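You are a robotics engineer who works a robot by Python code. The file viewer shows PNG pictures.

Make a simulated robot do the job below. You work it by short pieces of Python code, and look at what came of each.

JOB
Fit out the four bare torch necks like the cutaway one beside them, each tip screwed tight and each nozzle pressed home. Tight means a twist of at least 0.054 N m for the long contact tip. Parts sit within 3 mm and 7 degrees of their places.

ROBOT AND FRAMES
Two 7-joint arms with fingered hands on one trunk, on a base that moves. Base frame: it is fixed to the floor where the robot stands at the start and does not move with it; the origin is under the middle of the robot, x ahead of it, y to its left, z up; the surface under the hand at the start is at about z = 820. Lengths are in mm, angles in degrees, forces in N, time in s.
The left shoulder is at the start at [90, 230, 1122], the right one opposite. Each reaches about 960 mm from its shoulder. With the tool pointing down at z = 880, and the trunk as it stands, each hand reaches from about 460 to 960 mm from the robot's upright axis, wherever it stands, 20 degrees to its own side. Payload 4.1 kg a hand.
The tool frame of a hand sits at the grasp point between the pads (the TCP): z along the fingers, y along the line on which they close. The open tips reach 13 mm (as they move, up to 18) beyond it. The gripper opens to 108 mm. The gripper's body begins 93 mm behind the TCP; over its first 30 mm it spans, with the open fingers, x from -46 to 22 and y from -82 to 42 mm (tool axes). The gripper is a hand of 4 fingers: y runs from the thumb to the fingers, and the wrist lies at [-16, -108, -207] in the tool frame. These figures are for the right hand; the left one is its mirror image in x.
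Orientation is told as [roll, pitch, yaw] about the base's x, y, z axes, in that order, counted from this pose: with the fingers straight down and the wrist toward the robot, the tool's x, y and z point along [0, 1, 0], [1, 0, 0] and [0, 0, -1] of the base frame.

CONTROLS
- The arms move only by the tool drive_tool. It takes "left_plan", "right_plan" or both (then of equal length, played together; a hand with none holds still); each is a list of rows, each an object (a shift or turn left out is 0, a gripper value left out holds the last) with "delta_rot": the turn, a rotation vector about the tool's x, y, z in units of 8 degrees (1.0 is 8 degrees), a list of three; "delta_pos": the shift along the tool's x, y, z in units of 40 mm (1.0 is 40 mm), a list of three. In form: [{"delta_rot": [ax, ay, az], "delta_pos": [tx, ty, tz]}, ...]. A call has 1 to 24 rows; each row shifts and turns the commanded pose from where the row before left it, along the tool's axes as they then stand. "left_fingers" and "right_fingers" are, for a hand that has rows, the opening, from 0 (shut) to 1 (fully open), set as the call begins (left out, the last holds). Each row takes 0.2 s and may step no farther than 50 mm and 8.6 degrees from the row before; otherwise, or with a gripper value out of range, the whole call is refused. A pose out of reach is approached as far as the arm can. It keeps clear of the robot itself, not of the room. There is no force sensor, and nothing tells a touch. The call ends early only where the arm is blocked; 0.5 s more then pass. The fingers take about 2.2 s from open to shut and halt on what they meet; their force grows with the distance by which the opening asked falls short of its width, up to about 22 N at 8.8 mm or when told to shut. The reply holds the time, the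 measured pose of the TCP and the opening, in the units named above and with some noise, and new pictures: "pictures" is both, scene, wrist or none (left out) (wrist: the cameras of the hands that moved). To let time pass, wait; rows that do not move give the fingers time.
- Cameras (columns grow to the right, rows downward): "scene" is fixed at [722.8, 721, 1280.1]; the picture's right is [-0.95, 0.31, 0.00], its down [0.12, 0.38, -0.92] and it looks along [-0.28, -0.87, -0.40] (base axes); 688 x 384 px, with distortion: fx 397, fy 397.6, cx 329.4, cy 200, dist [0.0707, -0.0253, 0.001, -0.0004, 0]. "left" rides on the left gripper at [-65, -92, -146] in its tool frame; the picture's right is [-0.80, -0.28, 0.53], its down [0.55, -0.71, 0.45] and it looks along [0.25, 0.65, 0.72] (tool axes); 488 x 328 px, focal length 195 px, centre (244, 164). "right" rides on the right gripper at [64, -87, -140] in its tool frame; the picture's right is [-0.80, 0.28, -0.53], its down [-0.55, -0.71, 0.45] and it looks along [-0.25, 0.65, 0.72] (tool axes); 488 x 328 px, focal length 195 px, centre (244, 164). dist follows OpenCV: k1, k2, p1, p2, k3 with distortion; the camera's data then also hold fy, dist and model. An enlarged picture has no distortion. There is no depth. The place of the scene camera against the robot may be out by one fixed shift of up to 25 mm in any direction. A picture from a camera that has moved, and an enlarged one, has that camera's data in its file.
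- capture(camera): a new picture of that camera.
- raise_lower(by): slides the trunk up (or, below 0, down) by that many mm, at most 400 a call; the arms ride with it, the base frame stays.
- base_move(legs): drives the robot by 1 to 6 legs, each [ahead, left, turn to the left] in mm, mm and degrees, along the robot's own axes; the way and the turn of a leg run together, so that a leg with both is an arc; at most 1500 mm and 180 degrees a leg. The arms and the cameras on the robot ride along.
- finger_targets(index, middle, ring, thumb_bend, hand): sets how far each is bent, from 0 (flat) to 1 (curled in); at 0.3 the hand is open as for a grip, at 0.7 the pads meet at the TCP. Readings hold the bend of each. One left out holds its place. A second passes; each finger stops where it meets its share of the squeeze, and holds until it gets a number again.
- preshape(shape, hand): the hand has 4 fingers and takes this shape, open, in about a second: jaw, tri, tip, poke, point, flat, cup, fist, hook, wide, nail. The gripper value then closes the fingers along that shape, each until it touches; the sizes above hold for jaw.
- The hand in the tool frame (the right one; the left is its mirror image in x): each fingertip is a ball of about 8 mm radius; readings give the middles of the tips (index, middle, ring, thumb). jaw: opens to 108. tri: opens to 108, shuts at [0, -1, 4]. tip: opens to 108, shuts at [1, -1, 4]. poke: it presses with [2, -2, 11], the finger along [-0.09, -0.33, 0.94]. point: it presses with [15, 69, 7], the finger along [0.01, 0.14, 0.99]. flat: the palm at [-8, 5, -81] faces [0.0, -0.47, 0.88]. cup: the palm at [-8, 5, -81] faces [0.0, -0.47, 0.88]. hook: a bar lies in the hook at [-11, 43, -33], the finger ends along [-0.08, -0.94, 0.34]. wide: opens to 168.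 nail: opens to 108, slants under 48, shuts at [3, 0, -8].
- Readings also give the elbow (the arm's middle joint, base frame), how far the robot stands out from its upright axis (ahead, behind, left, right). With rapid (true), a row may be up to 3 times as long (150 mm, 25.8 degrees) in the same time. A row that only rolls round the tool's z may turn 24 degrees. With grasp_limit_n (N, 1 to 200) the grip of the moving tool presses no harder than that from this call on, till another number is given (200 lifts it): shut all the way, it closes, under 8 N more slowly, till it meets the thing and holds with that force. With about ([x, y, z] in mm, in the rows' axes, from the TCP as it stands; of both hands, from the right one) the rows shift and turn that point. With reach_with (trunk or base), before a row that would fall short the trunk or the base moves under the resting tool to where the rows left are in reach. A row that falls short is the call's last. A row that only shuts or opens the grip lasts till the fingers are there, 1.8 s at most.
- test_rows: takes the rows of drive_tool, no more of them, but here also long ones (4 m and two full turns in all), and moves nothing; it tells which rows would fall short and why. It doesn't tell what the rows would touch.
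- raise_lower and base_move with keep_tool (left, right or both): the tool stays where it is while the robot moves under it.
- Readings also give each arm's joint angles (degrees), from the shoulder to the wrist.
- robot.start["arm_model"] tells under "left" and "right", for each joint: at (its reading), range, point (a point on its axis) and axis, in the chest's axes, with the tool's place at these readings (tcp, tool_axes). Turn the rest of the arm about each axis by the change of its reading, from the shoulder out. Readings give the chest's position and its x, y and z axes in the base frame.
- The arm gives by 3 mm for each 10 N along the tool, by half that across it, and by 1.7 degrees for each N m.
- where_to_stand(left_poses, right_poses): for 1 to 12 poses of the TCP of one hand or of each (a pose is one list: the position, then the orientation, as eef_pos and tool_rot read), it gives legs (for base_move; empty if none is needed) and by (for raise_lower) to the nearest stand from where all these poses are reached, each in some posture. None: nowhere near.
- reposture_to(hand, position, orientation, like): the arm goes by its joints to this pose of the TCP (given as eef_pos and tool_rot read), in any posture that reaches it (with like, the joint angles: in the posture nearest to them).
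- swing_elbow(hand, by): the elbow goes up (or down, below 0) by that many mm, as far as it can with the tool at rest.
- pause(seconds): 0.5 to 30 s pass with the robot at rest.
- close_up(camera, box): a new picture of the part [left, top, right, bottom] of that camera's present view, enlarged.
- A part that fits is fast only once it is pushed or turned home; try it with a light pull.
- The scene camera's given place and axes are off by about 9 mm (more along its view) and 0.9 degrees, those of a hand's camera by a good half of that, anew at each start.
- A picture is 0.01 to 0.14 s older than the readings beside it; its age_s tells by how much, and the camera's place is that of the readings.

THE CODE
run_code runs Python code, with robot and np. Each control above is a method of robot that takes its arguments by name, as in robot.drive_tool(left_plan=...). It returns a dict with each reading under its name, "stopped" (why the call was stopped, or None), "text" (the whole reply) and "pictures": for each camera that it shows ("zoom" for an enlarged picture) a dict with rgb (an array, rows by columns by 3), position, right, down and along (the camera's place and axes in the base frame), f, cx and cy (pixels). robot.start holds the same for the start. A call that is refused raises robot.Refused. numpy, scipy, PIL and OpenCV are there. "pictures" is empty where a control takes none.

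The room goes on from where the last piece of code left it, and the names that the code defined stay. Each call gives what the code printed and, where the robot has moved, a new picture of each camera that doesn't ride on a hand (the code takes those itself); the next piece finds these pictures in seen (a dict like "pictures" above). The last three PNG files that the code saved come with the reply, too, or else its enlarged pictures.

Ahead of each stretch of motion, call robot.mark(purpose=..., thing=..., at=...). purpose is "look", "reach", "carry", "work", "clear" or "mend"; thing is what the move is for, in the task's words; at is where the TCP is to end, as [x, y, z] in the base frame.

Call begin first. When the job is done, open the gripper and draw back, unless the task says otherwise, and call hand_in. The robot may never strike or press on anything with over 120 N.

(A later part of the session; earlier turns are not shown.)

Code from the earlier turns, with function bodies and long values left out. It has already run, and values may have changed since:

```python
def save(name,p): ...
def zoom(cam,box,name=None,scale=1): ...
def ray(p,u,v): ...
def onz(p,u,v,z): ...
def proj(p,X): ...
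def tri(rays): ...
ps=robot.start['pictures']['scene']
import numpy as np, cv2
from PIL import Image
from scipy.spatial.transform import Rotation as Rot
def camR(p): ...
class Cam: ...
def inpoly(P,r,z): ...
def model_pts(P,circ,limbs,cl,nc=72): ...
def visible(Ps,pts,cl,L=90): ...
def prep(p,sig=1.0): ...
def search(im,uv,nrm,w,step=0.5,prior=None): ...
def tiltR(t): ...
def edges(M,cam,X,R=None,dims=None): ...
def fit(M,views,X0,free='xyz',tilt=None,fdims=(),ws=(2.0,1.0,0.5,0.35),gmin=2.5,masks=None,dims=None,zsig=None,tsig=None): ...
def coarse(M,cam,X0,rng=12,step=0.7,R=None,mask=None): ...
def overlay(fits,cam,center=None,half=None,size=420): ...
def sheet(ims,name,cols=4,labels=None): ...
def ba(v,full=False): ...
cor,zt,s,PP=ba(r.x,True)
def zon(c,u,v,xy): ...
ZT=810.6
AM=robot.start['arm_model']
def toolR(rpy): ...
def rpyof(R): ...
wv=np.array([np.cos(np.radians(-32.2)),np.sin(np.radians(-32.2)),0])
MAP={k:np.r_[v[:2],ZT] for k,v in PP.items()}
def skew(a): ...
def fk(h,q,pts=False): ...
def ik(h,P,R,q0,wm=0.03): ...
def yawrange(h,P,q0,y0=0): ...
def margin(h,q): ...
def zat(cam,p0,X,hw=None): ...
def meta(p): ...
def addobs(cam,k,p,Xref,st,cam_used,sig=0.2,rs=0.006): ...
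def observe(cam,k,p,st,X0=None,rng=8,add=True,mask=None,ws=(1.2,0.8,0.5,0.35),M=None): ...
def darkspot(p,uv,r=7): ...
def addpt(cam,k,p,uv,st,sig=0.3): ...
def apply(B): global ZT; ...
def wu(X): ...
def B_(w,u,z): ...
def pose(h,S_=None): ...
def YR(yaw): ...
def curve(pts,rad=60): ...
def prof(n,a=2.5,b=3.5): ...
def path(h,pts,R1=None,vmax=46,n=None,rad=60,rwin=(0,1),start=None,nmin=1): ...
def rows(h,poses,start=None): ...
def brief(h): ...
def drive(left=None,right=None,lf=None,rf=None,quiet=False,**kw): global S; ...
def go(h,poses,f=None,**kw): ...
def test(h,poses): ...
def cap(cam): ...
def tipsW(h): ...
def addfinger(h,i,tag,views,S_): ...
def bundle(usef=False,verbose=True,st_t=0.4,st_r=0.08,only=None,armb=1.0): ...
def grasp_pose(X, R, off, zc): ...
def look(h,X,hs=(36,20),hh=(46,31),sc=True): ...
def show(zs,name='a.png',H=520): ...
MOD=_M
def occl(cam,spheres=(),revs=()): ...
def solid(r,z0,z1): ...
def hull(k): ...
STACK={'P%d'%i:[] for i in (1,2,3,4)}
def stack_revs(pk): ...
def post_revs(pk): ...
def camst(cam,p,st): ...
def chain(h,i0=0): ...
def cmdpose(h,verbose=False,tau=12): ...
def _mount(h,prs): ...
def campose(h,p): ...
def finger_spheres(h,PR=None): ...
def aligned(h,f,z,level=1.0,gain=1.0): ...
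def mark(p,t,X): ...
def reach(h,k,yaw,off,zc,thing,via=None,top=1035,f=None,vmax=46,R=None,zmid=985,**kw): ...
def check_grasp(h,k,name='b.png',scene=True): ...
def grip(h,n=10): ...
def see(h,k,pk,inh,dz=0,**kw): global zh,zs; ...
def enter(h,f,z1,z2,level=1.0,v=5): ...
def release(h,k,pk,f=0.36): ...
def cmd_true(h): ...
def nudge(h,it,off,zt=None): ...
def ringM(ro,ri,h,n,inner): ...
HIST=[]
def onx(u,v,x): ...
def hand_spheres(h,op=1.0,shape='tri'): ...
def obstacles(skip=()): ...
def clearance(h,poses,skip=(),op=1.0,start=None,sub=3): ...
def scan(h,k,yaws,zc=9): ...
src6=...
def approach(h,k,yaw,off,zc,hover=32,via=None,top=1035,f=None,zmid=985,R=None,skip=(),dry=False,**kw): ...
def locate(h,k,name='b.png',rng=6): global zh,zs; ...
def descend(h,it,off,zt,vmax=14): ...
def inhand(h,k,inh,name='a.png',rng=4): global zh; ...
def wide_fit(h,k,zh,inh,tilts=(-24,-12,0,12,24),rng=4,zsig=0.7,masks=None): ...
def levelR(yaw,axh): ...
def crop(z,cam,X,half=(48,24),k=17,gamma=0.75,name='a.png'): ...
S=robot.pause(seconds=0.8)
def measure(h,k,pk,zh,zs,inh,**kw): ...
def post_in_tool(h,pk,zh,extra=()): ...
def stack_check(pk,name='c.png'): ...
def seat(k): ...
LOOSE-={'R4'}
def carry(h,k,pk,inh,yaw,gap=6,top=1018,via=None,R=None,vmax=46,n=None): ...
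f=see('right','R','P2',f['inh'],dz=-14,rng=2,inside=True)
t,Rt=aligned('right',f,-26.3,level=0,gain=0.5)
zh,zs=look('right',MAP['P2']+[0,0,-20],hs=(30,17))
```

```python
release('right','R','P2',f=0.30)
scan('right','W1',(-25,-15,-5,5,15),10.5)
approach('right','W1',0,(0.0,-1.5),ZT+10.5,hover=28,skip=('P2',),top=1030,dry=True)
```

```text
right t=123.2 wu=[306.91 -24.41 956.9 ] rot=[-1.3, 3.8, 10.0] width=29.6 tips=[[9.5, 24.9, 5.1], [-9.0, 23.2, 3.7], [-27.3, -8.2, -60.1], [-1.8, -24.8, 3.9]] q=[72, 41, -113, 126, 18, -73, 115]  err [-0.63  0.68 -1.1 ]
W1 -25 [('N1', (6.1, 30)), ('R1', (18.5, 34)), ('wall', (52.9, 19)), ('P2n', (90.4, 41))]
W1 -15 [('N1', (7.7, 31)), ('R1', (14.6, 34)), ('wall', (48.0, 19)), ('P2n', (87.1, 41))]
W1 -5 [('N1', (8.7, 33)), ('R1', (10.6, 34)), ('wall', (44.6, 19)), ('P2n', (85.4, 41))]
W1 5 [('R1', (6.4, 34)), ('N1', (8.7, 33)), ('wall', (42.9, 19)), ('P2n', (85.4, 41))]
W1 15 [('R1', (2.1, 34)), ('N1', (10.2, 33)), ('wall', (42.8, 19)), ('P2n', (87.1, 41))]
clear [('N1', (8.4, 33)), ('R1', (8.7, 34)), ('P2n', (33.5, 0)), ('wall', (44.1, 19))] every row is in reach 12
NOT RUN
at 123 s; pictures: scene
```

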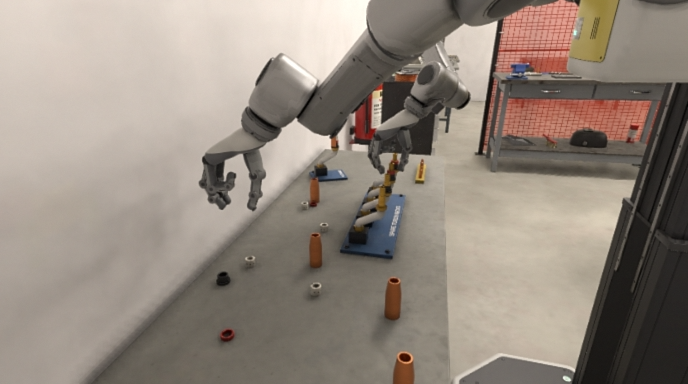

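```python
if approach('right','W1',0,(0.0,-1.5),ZT+10.5,hover=30,skip=('P2',),top=1030): it=locate('right','W1')
stack_check('P2')
```

```text
clear [('N1', (8.4, 33)), ('R1', (8.7, 34)), ('P2n', (33.5, 0)), ('wall', (44.1, 19))] every row is in reach 12
right t=126.1 wu=[546.41 -14.57 864.5 ] rot=[-0.2, -0.3, 0.2] width=29.6 tips=[[9.3, 23.9, 4.9], [-9.4, 23.5, 4.1], [-27.3, -8.2, -60.1], [-1.8, -25.0, 3.5]] q=[68, 25, -107, 72, 29, -46, 103]  err [-0.03 -2.07 -1.33]
part in tool [ 0.8  -2.22 44.31] on plane [ 0.64 -2.01 44.78] rms 0.06 [176] vs map [-1.91 -1.35  0.47]
P2 K z -45.1 rms 0.15 [61]
P2 R z -26.91 rms 0.15 [118]
at 126 s; pictures: scene, b.png, c.png
```

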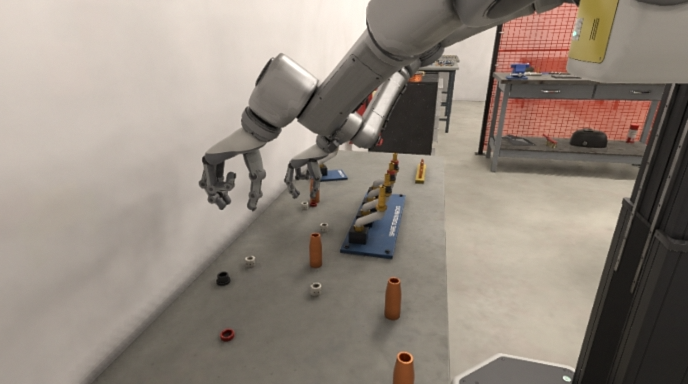

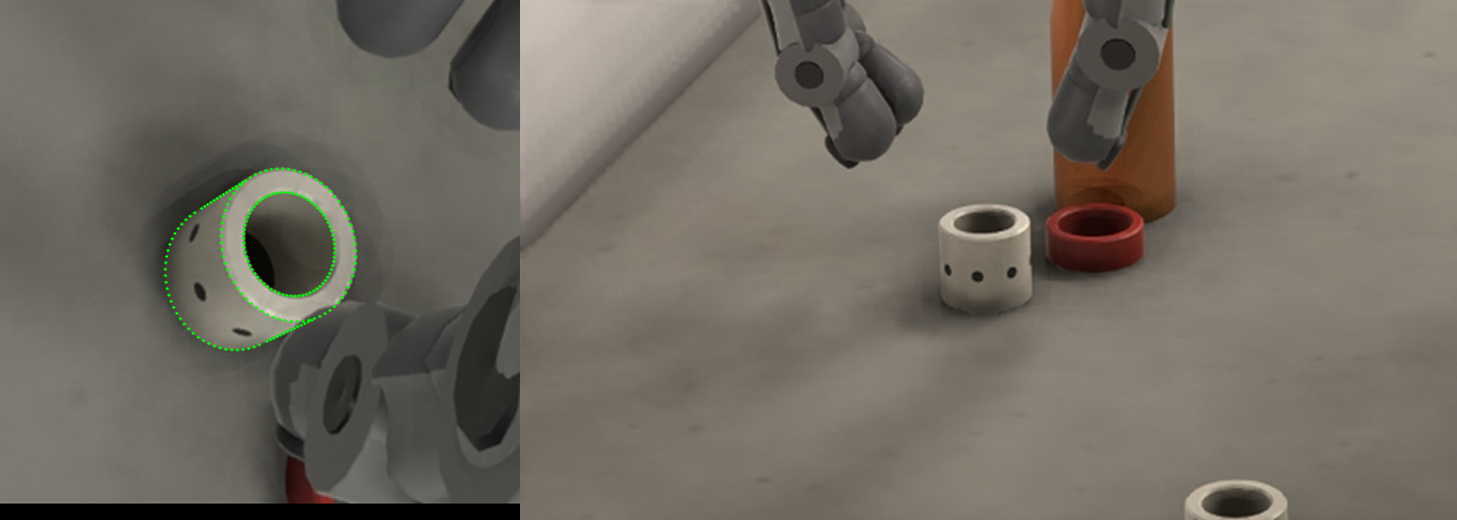

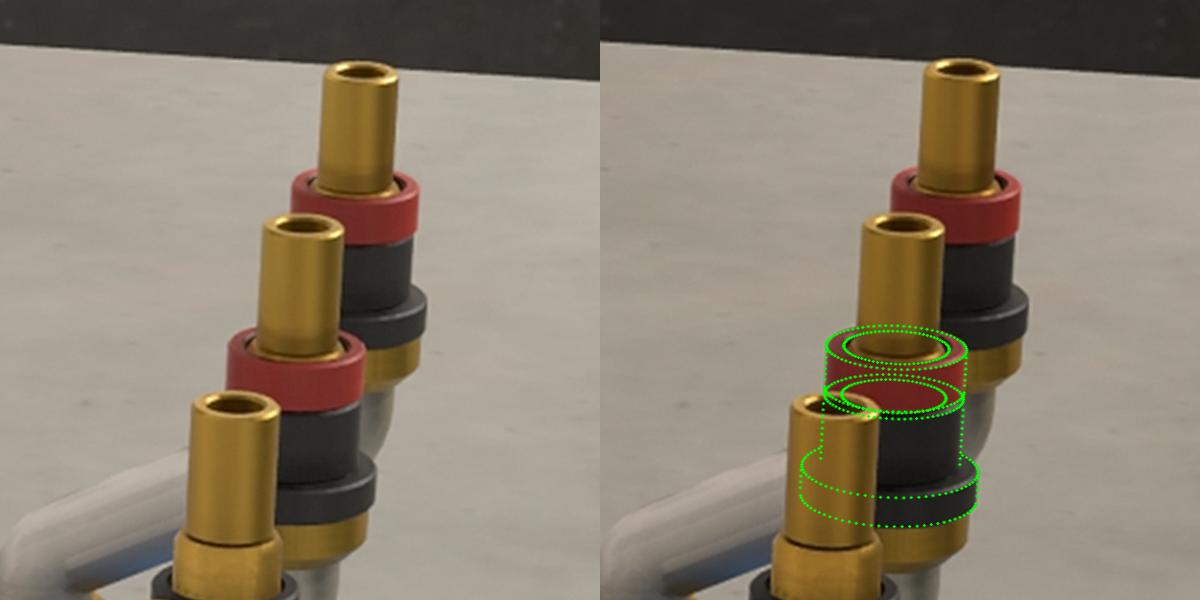

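```python
descend('right',it,(0.0,-1.2),14.2,vmax=12)
grip('right',6)
zh,zs=look('right',MAP['W1']+[0,0,10],hs=(36,20));show([zh,zs],'c.png')
f1,inh,axh=wide_fit('right','W',zh,[0,-1.5,14.2],rng=3,zsig=1.0,tilts=(0,))
LOOSE-={'W1'}
if abs(inh[2]-14.2)<2.5 and S['right_grip_width']>9:
    carry('right','W','P1',inh,10,gap=5)
    f=see('right','W','P1',inh)
```

```text
right t=127.5 wu=[545.23 -11.77 834.6 ] rot=[-0.2, -0.3, 0.2] width=29.6 tips=[[9.3, 23.9, 4.9], [-9.4, 23.5, 4.1], [-27.3, -8.2, -60.1], [-1.8, -25.0, 3.5]] q=[66, 22, -108, 67, 28, -43, 104]  err [-0.28  0.17 -0.84]
right t=129.0 wu=[544.76 -11.59 834.3 ] rot=[-0.2, -0.3, 0.2] width=10.5 tips=[[10.8, 12.0, 5.3], [-8.7, 14.4, 4.4], [-26.7, -6.9, -64.4], [0.2, -15.0, 2.7]] q=[66, 22, -108, 67, 28, -44, 104]  err [-0.69  0.29 -1.07]
in hand [-1.62 -0.17 14.3 ] lean in tool x,y [-0.06  1.2 ] tilt [0.37 0.95] rms 0.05 [114] [207]
clear [('P1', (7.8, 34)), ('R1', (9.2, 34)), ('N1', (9.8, 31)), ('wall', (50.3, 19))] every row is in reach 12
right t=132.0 wu=[ 306.18 -113.5   991.9 ] rot=[-0.3, 0.2, 10.0] width=9.2 tips=[[10.8, 12.0, 5.3], [-8.7, 14.4, 4.4], [-27.0, -4.8, -70.6], [0.5, -14.8, 3.5]] q=[68, 58, -113, 134, 7, -68, 110]  err [-0.14 -0.04  0.79]
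 neck in hand cam [(array([1.44, 0.18]), 16, 0.05), (array([ 2.39, -0.44]), 40, 0.11)]
 part-post (w,u,z) [-0.13  0.61  4.37] lean [0.9  1.09] hand [0.84 1.09] scene [0.95 0.99] rms 0.06 0.13 [105] [121] 
 in hand [-1.88 -0.54 14.2 ] gap [1.59 1.59] scene post [0.12 0.07 0.07] single [-3.13  0.89  4.3 ]
at 132 s; pictures: scene, c.png, b.png
```

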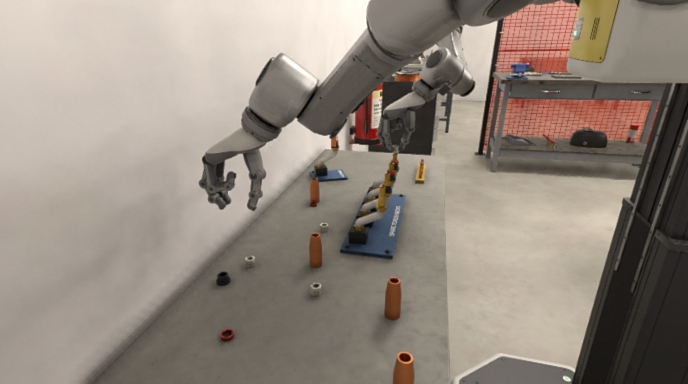

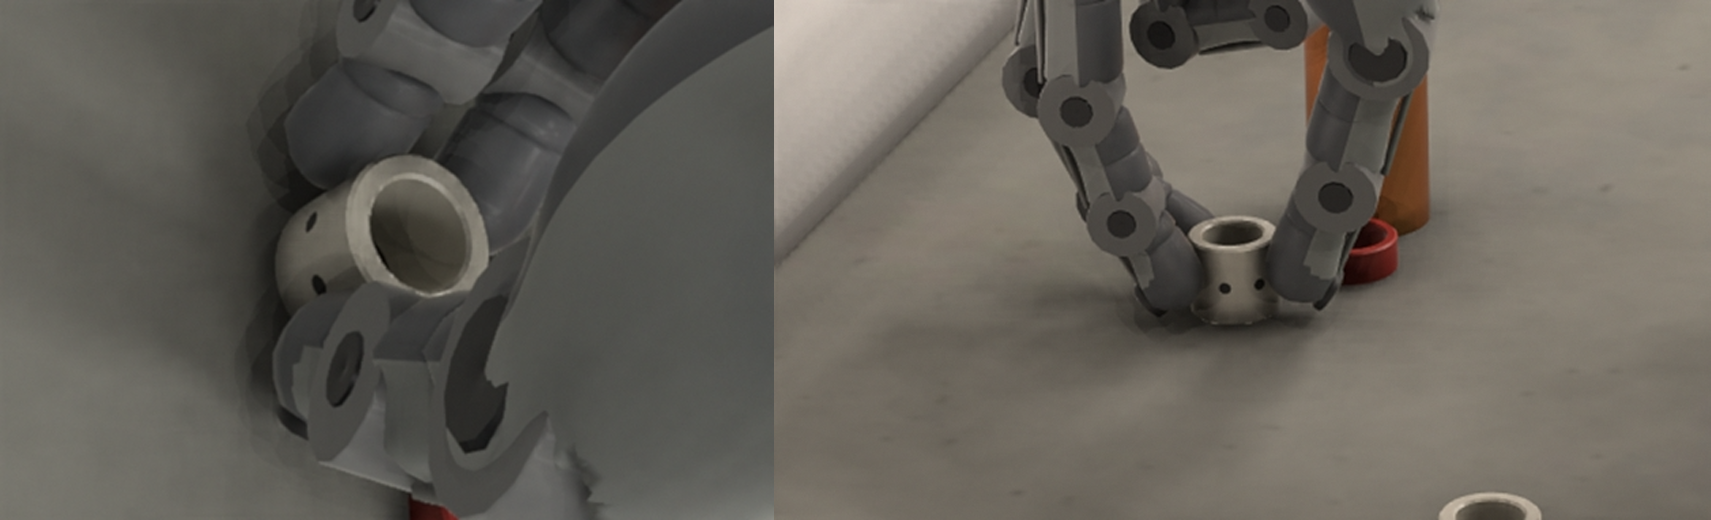

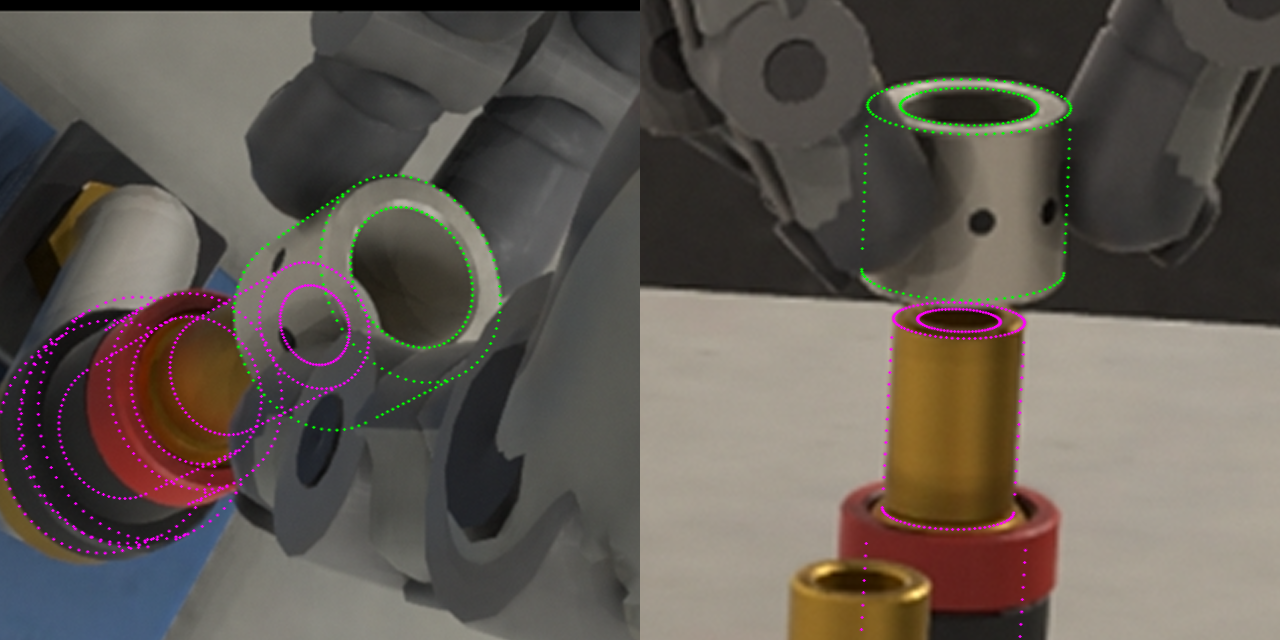

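```python
src7=r'''
def neck_model(st):
    P=[(0,-12),(4.1,-12),(4.1,0),(6.55,0)];circ=[2,3];limbs=[]
    def add(p,c=False):
        P.append(p)
        if c: circ.append(len(P)-1)
        return len(P)-1
    if 'T' in st: circ=[]
    if 'W' in st:
        add((6.55,-2.4));a=add((9.98,-2.4),True);b=add((9.98,-19.3),True);limbs.append((a,b,12))
    else:
        b=add((6.55,-19.8),True);limbs.append((3,b,14))
    if 'R' in st:
        if 'W' not in st: add((8.27,-19.9),True)
        a=add((11,-19.9),True);b=add((11,-27.1),True);limbs.append((a,b,6));a=b
    else:
        a=add((7.95,-21.2));b=add((7.95,-28 if 'K' in st else -45.6),True);limbs.append((a,b,6 if 'K' in st else 16))
        if 'K' in st: a=add((11,-28.05),True)
    if 'K' in st:
        b=add((11,-40.1));limbs.append((a,b,8));a=add((14,-40.15),True);b=add((14,-45.1),True);limbs.append((a,b,4));a=add((12.93,-45.6))
    else: a=add((12.93,-45.6),True)
    b=add((12.93,-51.6),True);limbs.append((a,b,4));add((0,-51.6))
    return dict(dims={},prof=lambda d:P,circ=circ,limbs=limbs)
def measure(h,k,pk,zh,zs,inh,name='b.png',rng=4,tilt0=(0,0),inside=False,rs=3.0,verbose=True):
    P,R=campose(h,zh);X0=P+R@inh;sp=finger_spheres(h,(P,R));M=MOD[k];zr={'K':8.5,'W':8.5,'R':3.5,'T':14,'N':30}[k]
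    ch=Cam(zh,cor[h]);cs=Cam(zs,cor['scene']);tilt0=np.array(tilt0,float);NM=neck_model(STACK[pk])
    mh=occl(ch,sp,post_revs(pk)[:1] if inside else [])
    uv,s=coarse(M,ch,X0,rng=rng,step=0.4,mask=mh,R=tiltR(tilt0));o,d=ch.ray(*uv);X1=o+d*np.linalg.norm(X0-o)
    f1=fit(M,[ch],X1,free='xyzt',ws=(1.2,0.8,0.5,0.35,0.3),masks=[mh],zsig=0.4,tilt=tilt0,tsig=1.0,gmin=1.8);a1=tiltR(f1['tilt'])[:,2]
    held=[(hull(k),f1['X'],tiltR(f1['tilt']))];mn=occl(ch,sp,held)
    near=[r for q in STACK if int(q[1])>int(pk[1]) for r in post_revs(q)]
    uv,s=coarse(NM,ch,MAP[pk],rng=4,step=0.3,mask=mn);dz=0.;f2=None
    for itn in range(3):
        Xn=ch.onz(*uv,MAP[pk][2]+dz)
        fn=fit(NM,[ch],Xn,free='xy',ws=(1.0,0.6,0.4,0.3),masks=[mn],gmin=1.8);fn['col']=(255,0,255);dd=fn['X']-MAP[pk];uv=ch.proj(fn['X'])
        ch2=Cam(zh,cor[h]);ch2.o=ch2.o-dd;Xa=f1['X']-dd
        if f2 is None:
            ms=occl(cs,[(c-dd,r) for c,r in sp],near+(post_revs(pk)[:1] if inside else []))
            q,s=coarse(M,cs,Xa,rng=rs,step=0.25,mask=ms,R=tiltR(f1['tilt']));o,d=cs.ray(*q);Xb=o+d*np.linalg.norm(Xa-o)
            f2=fit(M,[cs],Xb,free='xzt',ws=(1.0,0.7,0.5,0.4),masks=[ms],tilt=f1['tilt'],tsig=0.7,gmin=1.8);a2=tiltR(f2['tilt'])[:,2]
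        C,e=tri([cs.ray(*cs.proj(f2['X']+a2*zr)),ch2.ray(*ch2.proj(Xa+a1*zr))])
        if itn<2: dz+=float(np.clip((Xa+a1*zr-C)[2]*0.75,-4,4))
    v=C-cs.o;sr=np.cross(v,[0,0,1.]);sr/=np.linalg.norm(sr)
    ax=a1+sr*((a2-a1)@sr)*{'R':0.2,'N':0.9}.get(k,0.5);ax/=np.linalg.norm(ax)
    C=C+sr*((f2['X']+a2*zr-C)@sr)
    f=dict(X=C-ax*zr,ax=ax,dd=dd,f1=f1,f2=f2,tilt=np.degrees([-ax[1],ax[0]]))
    fp=dict(X=MAP[pk]+0.13*wv,M=NM,dims={},tilt=(0,0),col=(255,0,255))
    c=(f['X']+MAP[pk])/2+[0,0,{'N':22,'T':0}.get(k,-4)];hf={'N':66,'T':42}.get(k,34)
    sheet([overlay([f1,fn],ch,center=c+dd,half=hf,size=680),overlay([f2,fp],cs,center=c,half=hf,size=680)],name)
    f['inh']=R.T@(f1['X']-P);f['off']=f['X']-MAP[pk]-0.13*wv;f['axh']=R.T@a1;HIST.append((h,k,pk,zh,zs,f))
    if verbose: print(' part-post (w,u,z)',wu(f['off']),'lean',np.degrees(wu(ax)[:2]),'hand',np.degrees(wu(a1)[:2]),'scene',np.degrees(wu(a2)[:2]),'rms',round(f1['rms'],2),round(f2['rms'],2),f1['n'],f2['n'],'\n in hand',f['inh'],'gap',np.round(e[0]*2,2),'single',wu(Xa-MAP[pk]),'neck',wu(dd),round(fn['rms'],2),fn['n'])
    return f
def see(h,k,pk,inh,dz=0,**kw):
    global zh,zs
    zh,zs=look(h,MAP[pk]+[0,0,dz+{'N':22,'T':0}.get(k,-6)],hh={'N':(76,51),'T':(58,39)}.get(k,(52,35)),hs=(62,35) if k=='N' else (40,22) if k=='T' else (36,20))
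    return measure(h,k,pk,zh,zs,np.array(inh,float),**kw)
'''
open('meas3.py','w').write(src7);exec(src7)
f=see('right','W','P1',f['inh'])
```

```text
part-post (w,u,z) [-0.09 -0.06  5.05] lean [0.7 1.2] hand [0.69 1.2 ] scene [0.73 0.93] rms 0.07 0.13 [101] [124] 
 in hand [-1.86 -0.59 14.1 ] gap 0.37 single [-0.27 -0.05  4.97] neck [-0.79  0.69 -0.82] 0.12 [196]
at 132 s; pictures: b.png
```

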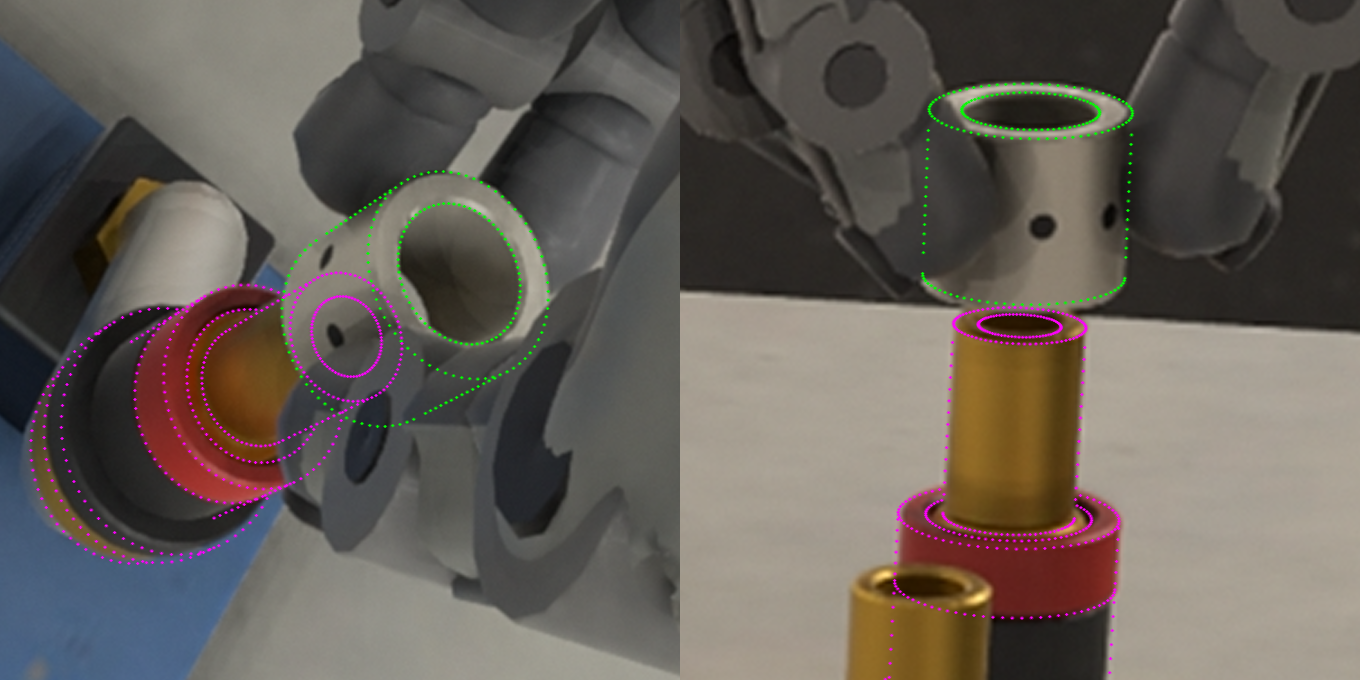

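```python
t,Rt=aligned('right',f,-4,level=0.0,gain=0.5)
go('right',path('right',[t],Rt,vmax=3))
f=see('right','W','P1',f['inh'],dz=-3,rng=2,inside=True)
```

```text
right t=133.2 wu=[ 305.4 -113.4  981.1] rot=[-0.3, 0.3, 10.0] width=9.2 tips=[[10.8, 12.0, 5.3], [-8.7, 14.4, 4.4], [-27.0, -4.8, -70.6], [0.5, -14.8, 3.5]] q=[68, 58, -113, 133, 6, -68, 111]  err [-0.94  0.01 -1.05]
 part-post (w,u,z) [-0.54  0.24 -4.67] lean [0.85 0.37] hand [1.1  0.39] scene [0.62 0.18] rms 0.07 0.13 [98] [125] 
 in hand [-1.65 -0.44 14.13] gap 0.81 single [-1.26  0.32 -4.67] neck [ 0.14 -1.11  0.06] 0.14 [153]
at 133 s; pictures: scene, b.png
```

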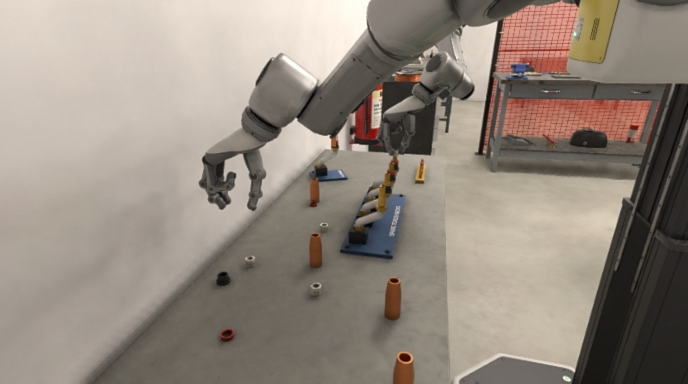

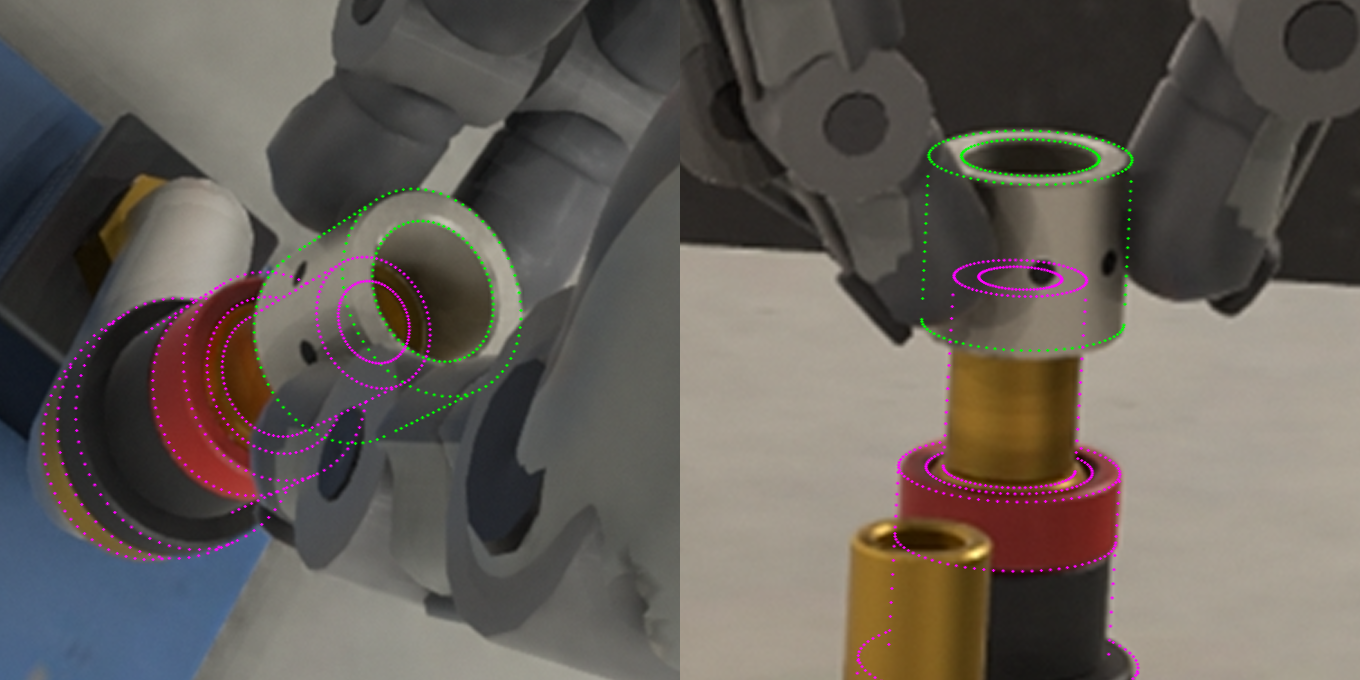

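```python
t,Rt=aligned('right',f,-19.0,level=0.0,gain=0.4)
go('right',path('right',[t],Rt,vmax=5))
zh,zs=look('right',MAP['P1']+[0,0,-15],hs=(30,17));show([zh,zs],'a.png')
release('right','W','P1',f=0.30)
if approach('right','W2',5,(0.0,-1.2),ZT+10.5,hover=30,skip=('P1',),top=1030,via=[B_(455,108,1000)]): it=locate('right','W2')
stack_check('P1')
```

```text
right t=134.4 wu=[ 306.47 -113.79  965.3 ] rot=[-0.3, 0.3, 10.0] width=9.2 tips=[[10.8, 12.0, 5.3], [-8.7, 14.4, 4.4], [-27.0, -4.8, -70.6], [0.5, -14.8, 3.5]] q=[66, 57, -113, 131, 5, -67, 111]  err [-0.02 -0.32 -2.43]
right t=135.8 wu=[ 306.7  -113.77  965.5 ] rot=[-0.3, 0.3, 10.0] width=32.6 tips=[[9.6, 23.9, 3.7], [-8.2, 24.5, 3.6], [-26.9, -8.2, -61.1], [-1.6, -24.7, 2.7]] q=[66, 57, -113, 131, 5, -67, 111]  err [ 0.2  -0.27 -2.13]
clear [('P3n', (15.1, 41)), ('P4', (23.9, 57)), ('P4n', (25.5, 41)), ('P3', (28.2, 56))] every row is in reach 12
right t=138.7 wu=[455.94 108.44 866.7 ] rot=[-0.1, 0.2, 5.2] width=31.9 tips=[[9.6, 23.9, 3.7], [-8.2, 24.5, 3.6], [-27.2, -7.8, -59.7], [-1.7, -24.0, 2.7]] q=[69, 16, -108, 80, 26, -58, 109]  err [ 0.97 -0.23  0.87]
part in tool [-0.91 -2.61 46.17] on plane [-0.92 -2.61 46.19] rms 0.07 [160] vs map [ 0.39 -0.3   0.02]
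P1 K z -44.87 rms 0.2 [46]
P1 R z -27.0 rms 0.15 [41]
P1 W z -19.03 rms 0.09 [28]
at 139 s; pictures: scene, a.png, b.png, c.png
```

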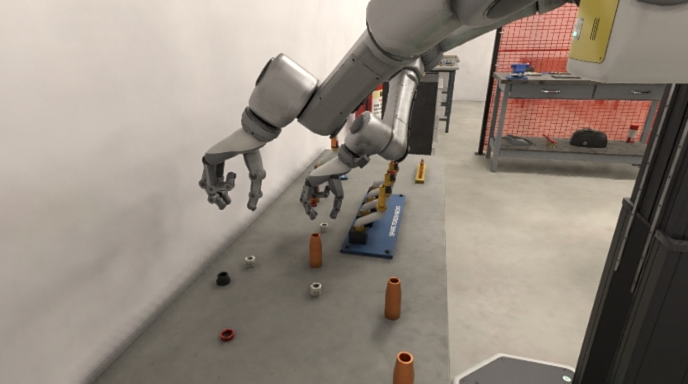

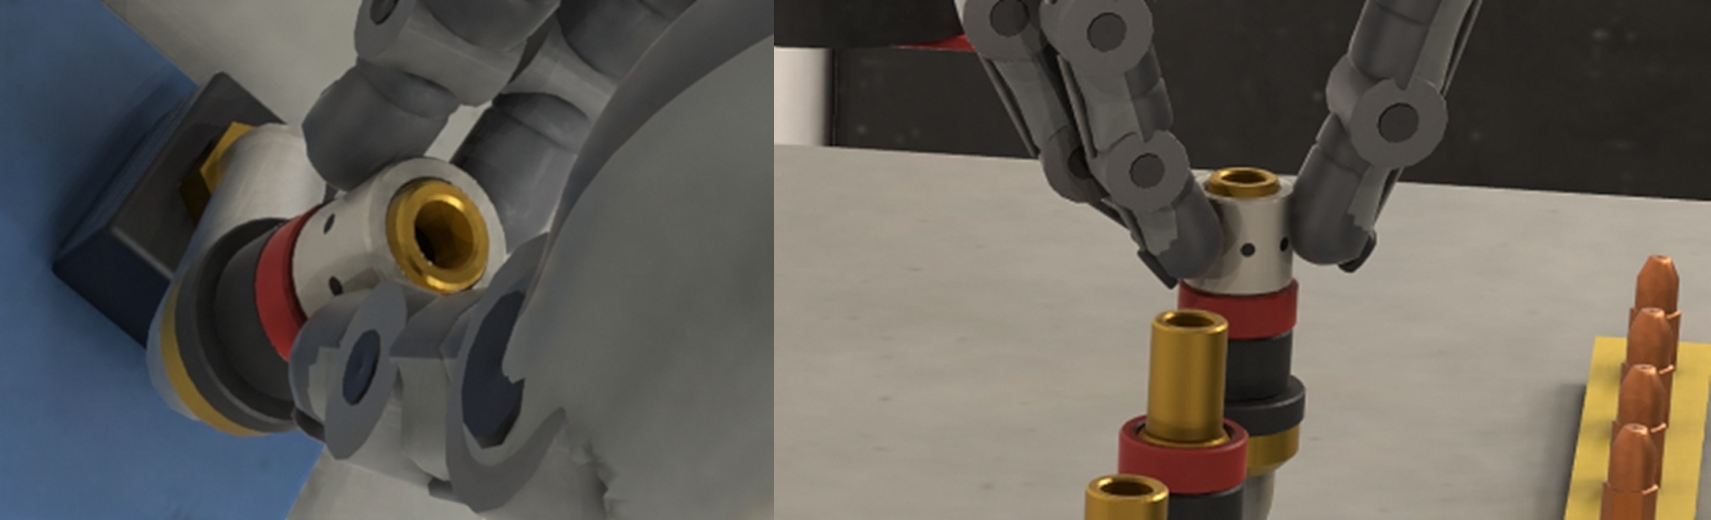

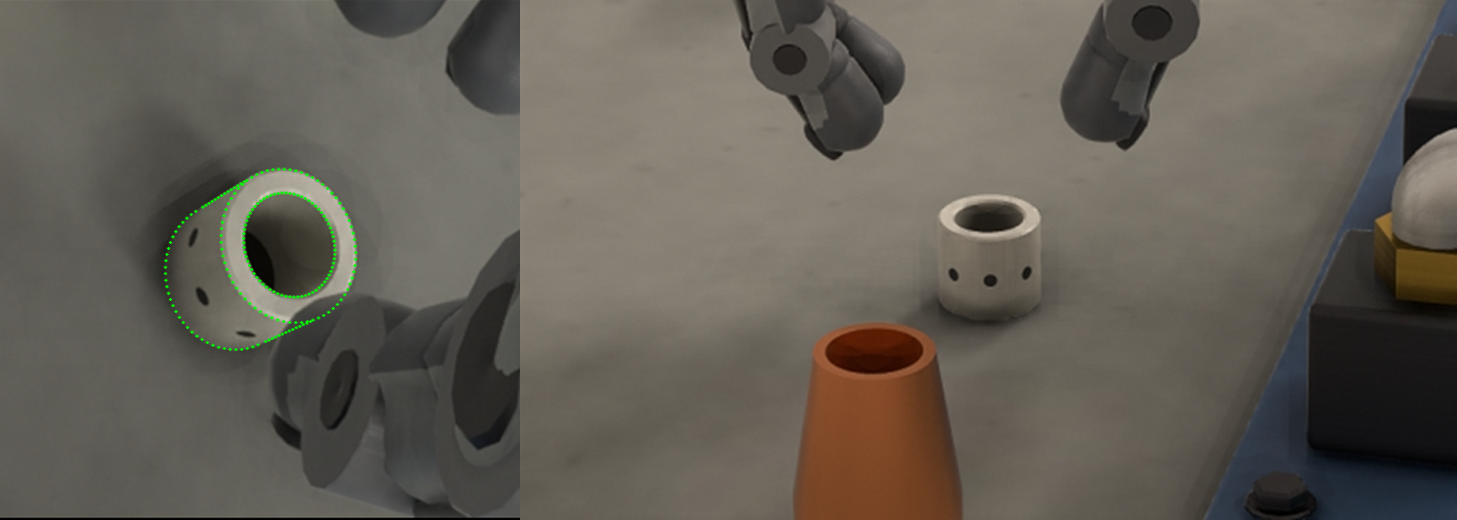

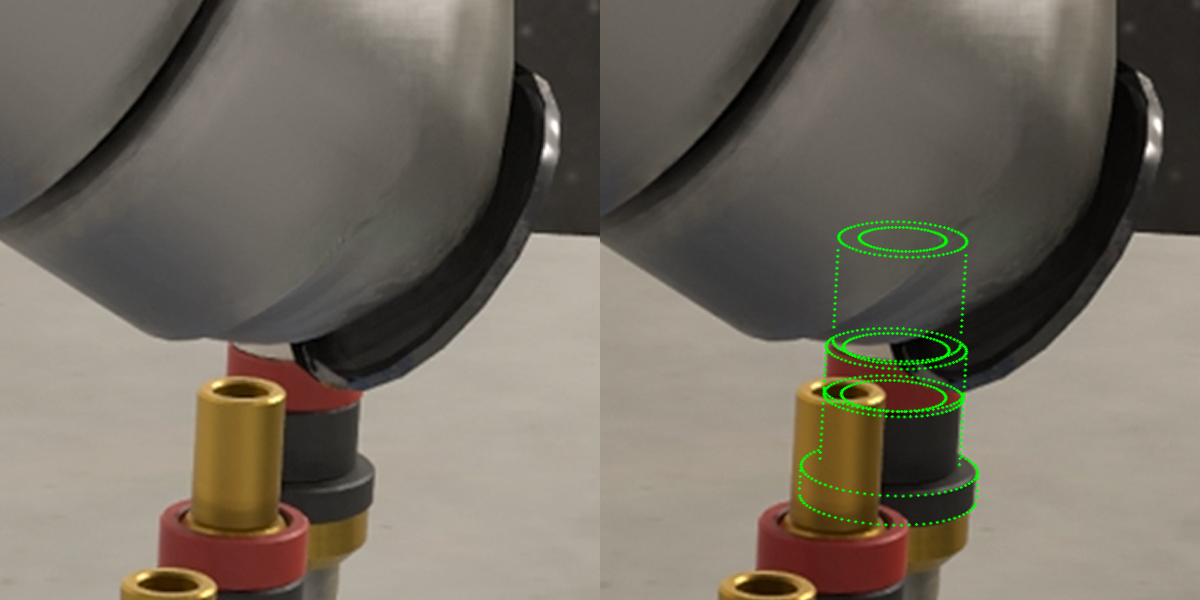

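```python
def arm_pts(h,q=None,S_=None):
    S_=S_ or S;q=S_[h+'_joint angles'] if q is None else q
    p,r,PT,AX=fk(h,q,True);A=np.array(S_['chest axes']).T;o=np.array(S_['chest position'])
    return o+A@p,A@r,o+PT@A.T,AX@A.T
p,r,PT,AX=arm_pts('right');print(wu(p));print(np.array([np.r_[wu(a),wu(b)] for a,b in zip(PT,AX)]))
zw=zat('scene',ps,B_(330,70,1050),hw=(90,50));c,A,im=crop(zw,'scene',B_(330,70,1060),half=(190,120),k=3.6,name=None)
for i in (4,5,6):
    u=A@np.r_[c.proj(PT[i]),1];v=A@np.r_[c.proj(PT[i]+40*AX[i]),1];cv2.circle(im,(int(u[0]),int(u[1])),5,(255,0,0),-1);cv2.line(im,(int(u[0]),int(u[1])),(int(v[0]),int(v[1])),(255,255,0),2)
Image.fromarray(im).save('a.png')
pl=cap('left');Image.fromarray(pl['rgb']).resize((976,656),Image.LANCZOS).save('l.png')
```

```text
[454.43 110.36 868.69]
[[-108.95 -122.08 1384.45   -0.     -0.95    0.3 ]
 [ -88.91 -191.65 1397.93   -0.37   -0.28   -0.89]
 [  17.98 -201.41 1356.95    0.93   -0.09   -0.36]
 [ 263.13 -198.09 1244.17    0.34    0.55    0.76]
 [ 295.51 -120.43 1172.94    0.03    0.8    -0.6 ]
 [ 348.45   85.56 1075.92    0.72    0.4     0.57]
 [ 381.34   88.31 1031.89    0.6     0.05   -0.8 ]]
at 139 s; pictures: a.png, l.png
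```

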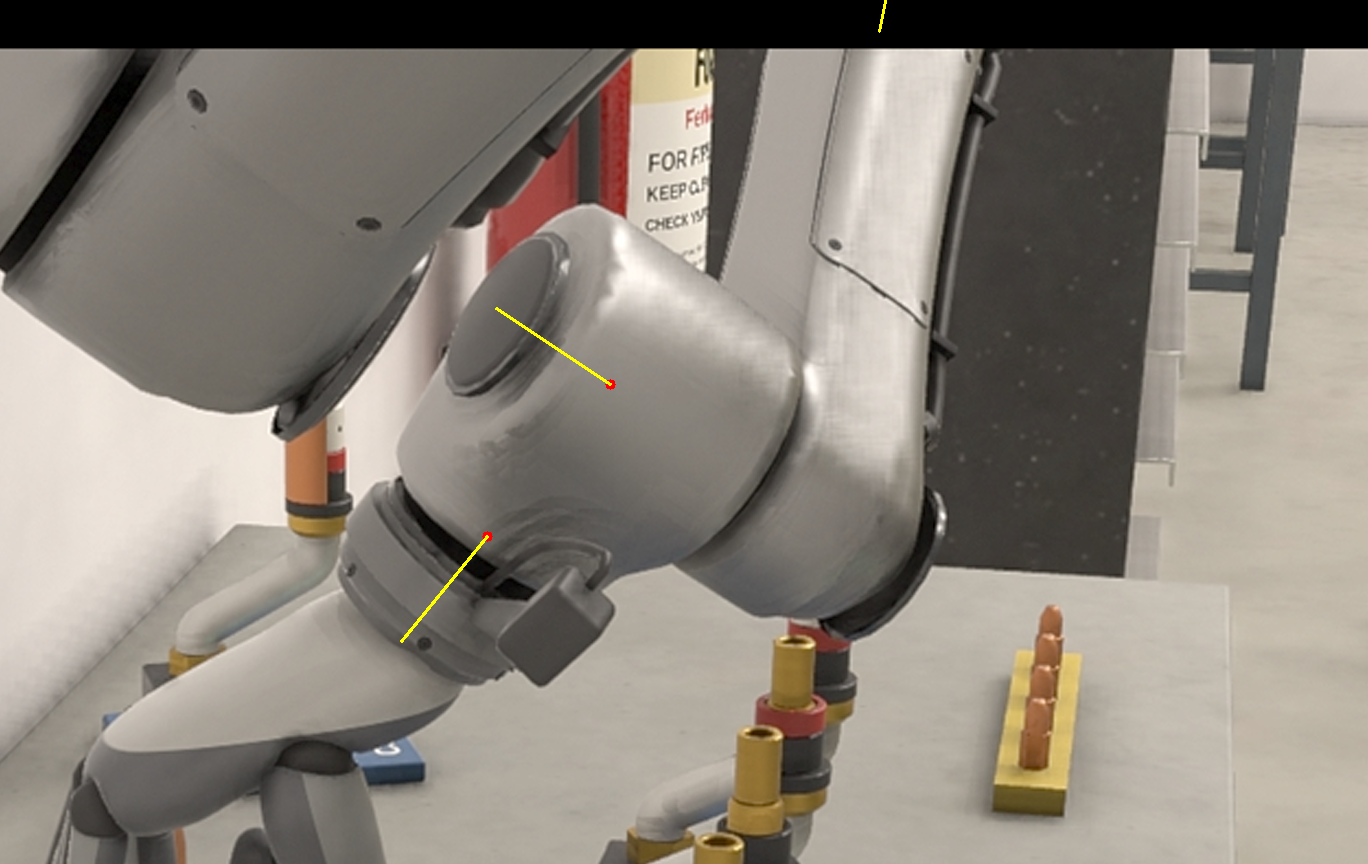

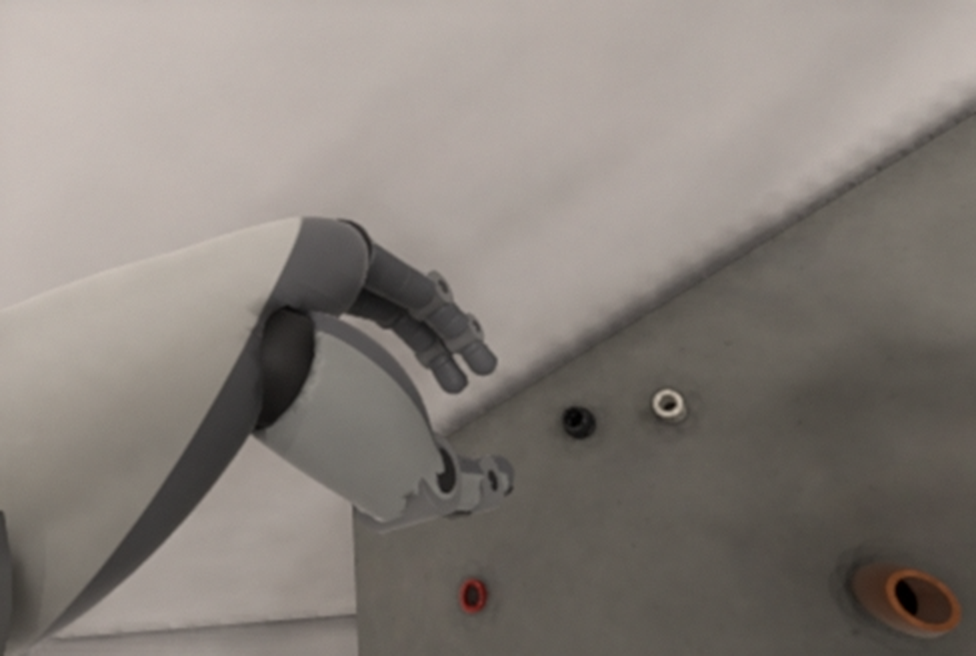

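```python
src8=r'''
def arm_spheres(h,q):
    p,r,PT,AX=arm_pts(h,q);a=AX[5]*np.sign((PT[4]-PT[5])@AX[5]);W=PT[5];s=[]
    for t,rr in ((-5,46),(20,46),(62,40)): s.append((W+a*t,rr))
    e1=np.cross(a,[0.3,0.2,1]);e1/=np.linalg.norm(e1);e2=np.cross(a,e1)
    for th in np.arange(0,6.28,0.52):
        s.append((W+a*92+24*(np.cos(th)*e1+np.sin(th)*e2),10));s.append((W+a*42+33*(np.cos(th)*e1+np.sin(th)*e2),10))
    for t in np.linspace(0.15,1,7): s.append(((W+a*68)*(1-t)+PT[4]*t,36))
    s.append(((PT[4]+PT[3])/2,48));s.append((PT[3],58))
    return np.array([c for c,r in s]),np.array([r for c,r in s],float),p
def follow(h,poses,q0=None):
    q=np.array(S[h+'_joint angles'] if q0 is None else q0,float);A=np.array(S['chest axes']).T;o=np.array(S['chest position']);out=[]
    p0,r0=fk(h,q);Pc,Rc=cmdpose(h);dP=p0-A.T@(Pc-o) if q0 is None else 0;rg=np.array(AM[h]['range'])
    for P,R in poses:
        Pt=A.T@(P-o)+dP;Rt=A.T@R
        for k in range(25):
            p,r,PT,AX=fk(h,q,True);e=np.r_[(Pt-p)/200,Rot.from_matrix(Rt@r.T).as_rotvec()]
            if np.abs(e).max()<1e-3: break
            J=np.vstack([np.cross(AX,p-PT).T/200,AX.T]);mg=np.minimum(q-rg[:,0],rg[:,1]-q);Wd=np.diag(np.clip(mg/25,0.02,1))
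            dq=Wd@J.T@np.linalg.solve(J@Wd@J.T+1e-4*np.eye(6),e);dq*=min(1,0.1/np.abs(dq).max());q=np.clip(q+np.degrees(dq),rg[:,0]+1,rg[:,1]-1)
        out.append(q.copy())
    return out
def arm_clear(h,poses,q0=None,qs=None):
    O=obstacles();out={};qs=qs or follow(h,poses,q0)
    for q,(P,R) in zip(qs,poses):
        W,r,p=arm_spheres(h,q);W=W+(P-p)
        for k,xy,ro,z0,z1 in O:
            dr=np.maximum(np.linalg.norm(W[:,:2]-xy,axis=1)-ro,0);dz=np.maximum(np.maximum(W[:,2]-z1,z0-W[:,2]),0);d=(np.hypot(dr,dz)-r).min()
            out[k]=min(out.get(k,1e9),round(float(d),1))
        out['wall']=min(out.get('wall',1e9),round(float((654-W@wv-r).min()),1))
    return sorted(out.items(),key=lambda a:a[1])[:3],np.round(qs[-1])
'''
exec(src8)
src6=src6.replace("s.append((np.array([-16,-108,-207.]),52));s.append((np.array([64,-87,-140.]),25))","s.append((np.array([-16,-108,-207.]),44));s.append((np.array([70,-96,-150.]),24))");exec(src6)
W,r,p=arm_spheres('right',S['right_joint angles']);W=W+cmdpose('right')[0]-p
c,A,im=crop(zw,'scene',B_(330,70,1060),half=(190,120),k=3.6,name=None)
for w_,r_ in zip(W,r):
    u=A@np.r_[c.proj(w_),1];cv2.circle(im,(int(u[0]),int(u[1])),int(r_*c.scale(w_)*A[0,0]),(0,255,0),1)
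Image.fromarray(im).save('a.png')
print('now',arm_clear('right',[cmdpose('right')]))
for y in (5,25,35,45,60,-15):
    Rg=YR(y);g=grasp_pose(MAP['W2'],Rg,(0,-1.2),ZT+10.5);pp=path('right',[g+[0,0,25],g],Rg,rwin=(0,0.7),vmax=12)
    print(y,arm_clear('right',pp),clearance('right',pp,skip=('W2',))[:2])
```

```text
now ([('P3', 20.1), ('P2', 52.0), ('P4', 69.0)], array([  69.,   16., -107.,   80.,   26.,  -58.,  109.]))
5 ([('P3', -4.2), ('P2', 34.2), ('P3n', 42.9)], array([  66.,   13., -109.,   75.,   24.,  -55.,  110.])) [('P3n', (15.1, 41)), ('P4', (19.0, 57))]
25 ([('P2', 5.1), ('P3', 11.9), ('P2n', 46.7)], array([  68.,   17., -112.,   75.,   20.,  -39.,   99.])) [('P4', (9.9, 57)), ('P3n', (12.1, 41))]
35 ([('P2', 6.3), ('P3', 17.4), ('P2n', 44.6)], array([  69.,   18., -114.,   74.,   19.,  -30.,   93.])) [('P3n', (13.2, 41)), ('P4', (18.9, 57))]
45 ([('P2', 7.6), ('P3', 18.5), ('P2n', 46.8)], array([  70.,   18., -116.,   72.,   19.,  -20.,   87.])) [('P3', (10.2, 57)), ('P3n', (15.9, 41))]
60 ([('P2', 16.4), ('P3', 19.3), ('P2n', 59.9)], array([  72.,   17., -121.,   67.,   19.,   -5.,   79.])) [('P3', (9.7, 57)), ('P3n', (18.3, 37))]
-15 ([('P3', 6.1), ('P4', 18.4), ('P3n', 50.3)], array([  64.,    8., -105.,   71.,   30.,  -69.,  120.])) [('P4n', (16.4, 41)), ('P3n', (24.3, 41))]
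at 139 s; pictures: a.png
```

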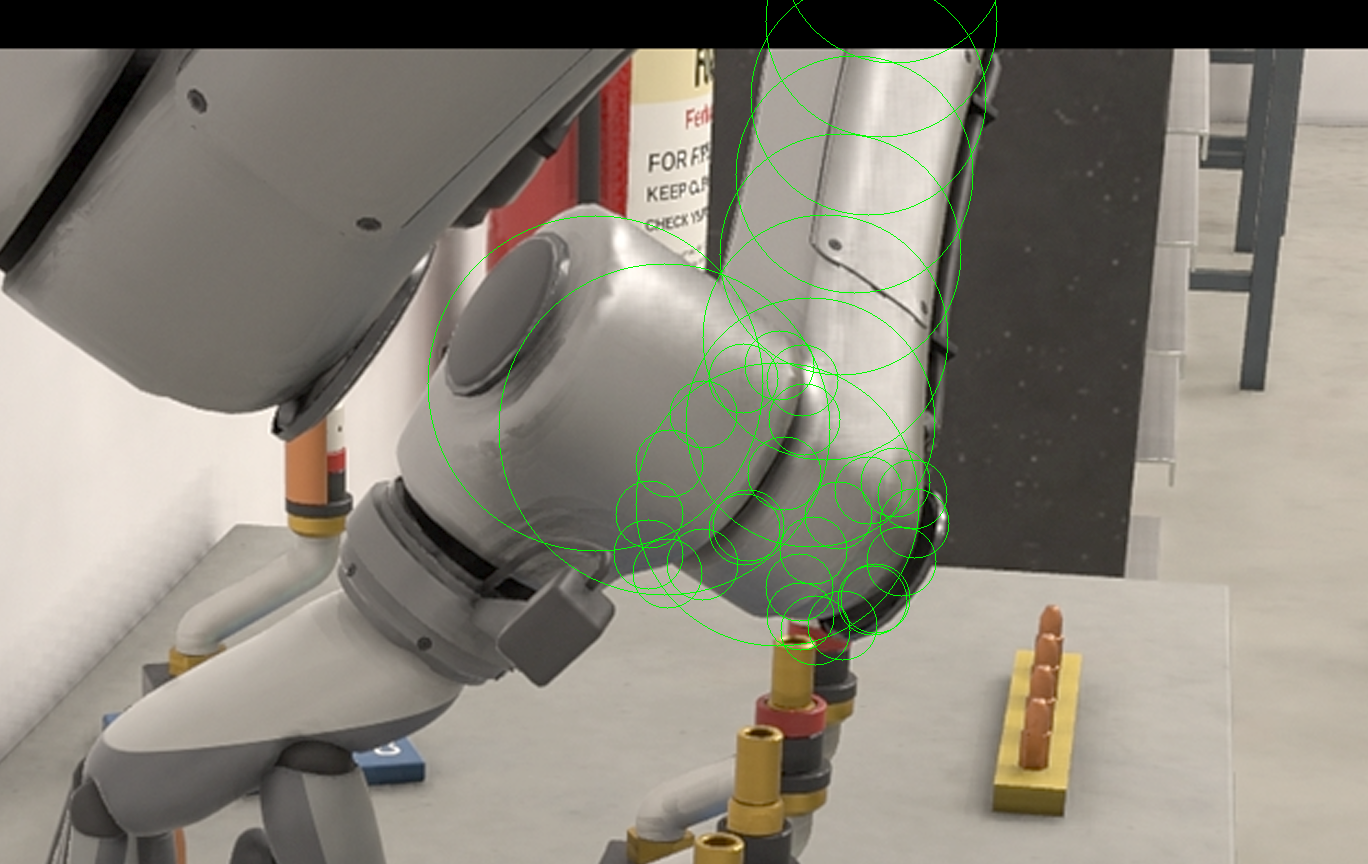

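```python
def swung(h,by,q0=None):
    q=np.array(S[h+'_joint angles'] if q0 is None else q0,float);p0,r0,PT,_=fk(h,q,True);z1=PT[3][2]+by
    for k in range(200):
        p,r,PT,AX=fk(h,q,True);J=np.vstack([np.cross(AX,p-PT).T/200,AX.T]);e=np.r_[(p0-p)/200,Rot.from_matrix(r0@r.T).as_rotvec()]
        Je=np.r_[np.cross(AX[:3],PT[3]-PT[:3])[:,2],0,0,0,0]/200
        dq=np.linalg.lstsq(np.vstack([J,Je]),np.r_[e,np.clip((z1-PT[3][2])/200,-0.02,0.02)],rcond=None)[0];q=q+np.degrees(np.clip(dq,-.1,.1))
        if abs(z1-PT[3][2])<0.5 and np.abs(e).max()<1e-3: break
    return q
for by in (-60,-90,-120,-150,-180):
    q=swung('right',by)
    for y in (5,):
        Rg=YR(y);g=grasp_pose(MAP['W2'],Rg,(0,-1.2),ZT+10.5);pp=path('right',[g+[0,0,25],g],Rg,rwin=(0,0.7),vmax=12)
        print(by,np.round(q),y,arm_clear('right',pp,q0=q))
```

```text
-60 [ 58.  15. -92.  79.  19. -64.  95.] 5 ([('P3', -6.2), ('P2', 33.6), ('P4', 40.3)], array([ 55.,  13., -93.,  73.,  17., -60.,  96.]))
-90 [ 52.  14. -84.  78.  15. -66.  87.] 5 ([('P3', -5.7), ('P2', 33.3), ('P4', 33.3)], array([ 50.,  12., -85.,  72.,  13., -62.,  88.]))
-120 [ 46.  11. -75.  77.  10. -68.  79.] 5 ([('P3', -2.8), ('P4', 26.1), ('P2', 33.5)], array([ 44.,  10., -76.,  71.,   8., -63.,  81.]))
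-150 [ 39.   7. -64.  75.   4. -69.  70.] 5 ([('P3', 3.0), ('P4', 15.9), ('P2', 37.2)], array([ 38.,   6., -66.,  69.,   2., -64.,  71.]))
-180 [ 31.  -1. -49.  72.  -7. -69.  56.] 5 ([('P4', 4.7), ('P3', 9.6), ('P4n', 51.6)], array([ 31.,  -1., -50.,  67.,  -8., -63.,  58.]))
at 139 s; pictures: none, as the robot has not moved
```

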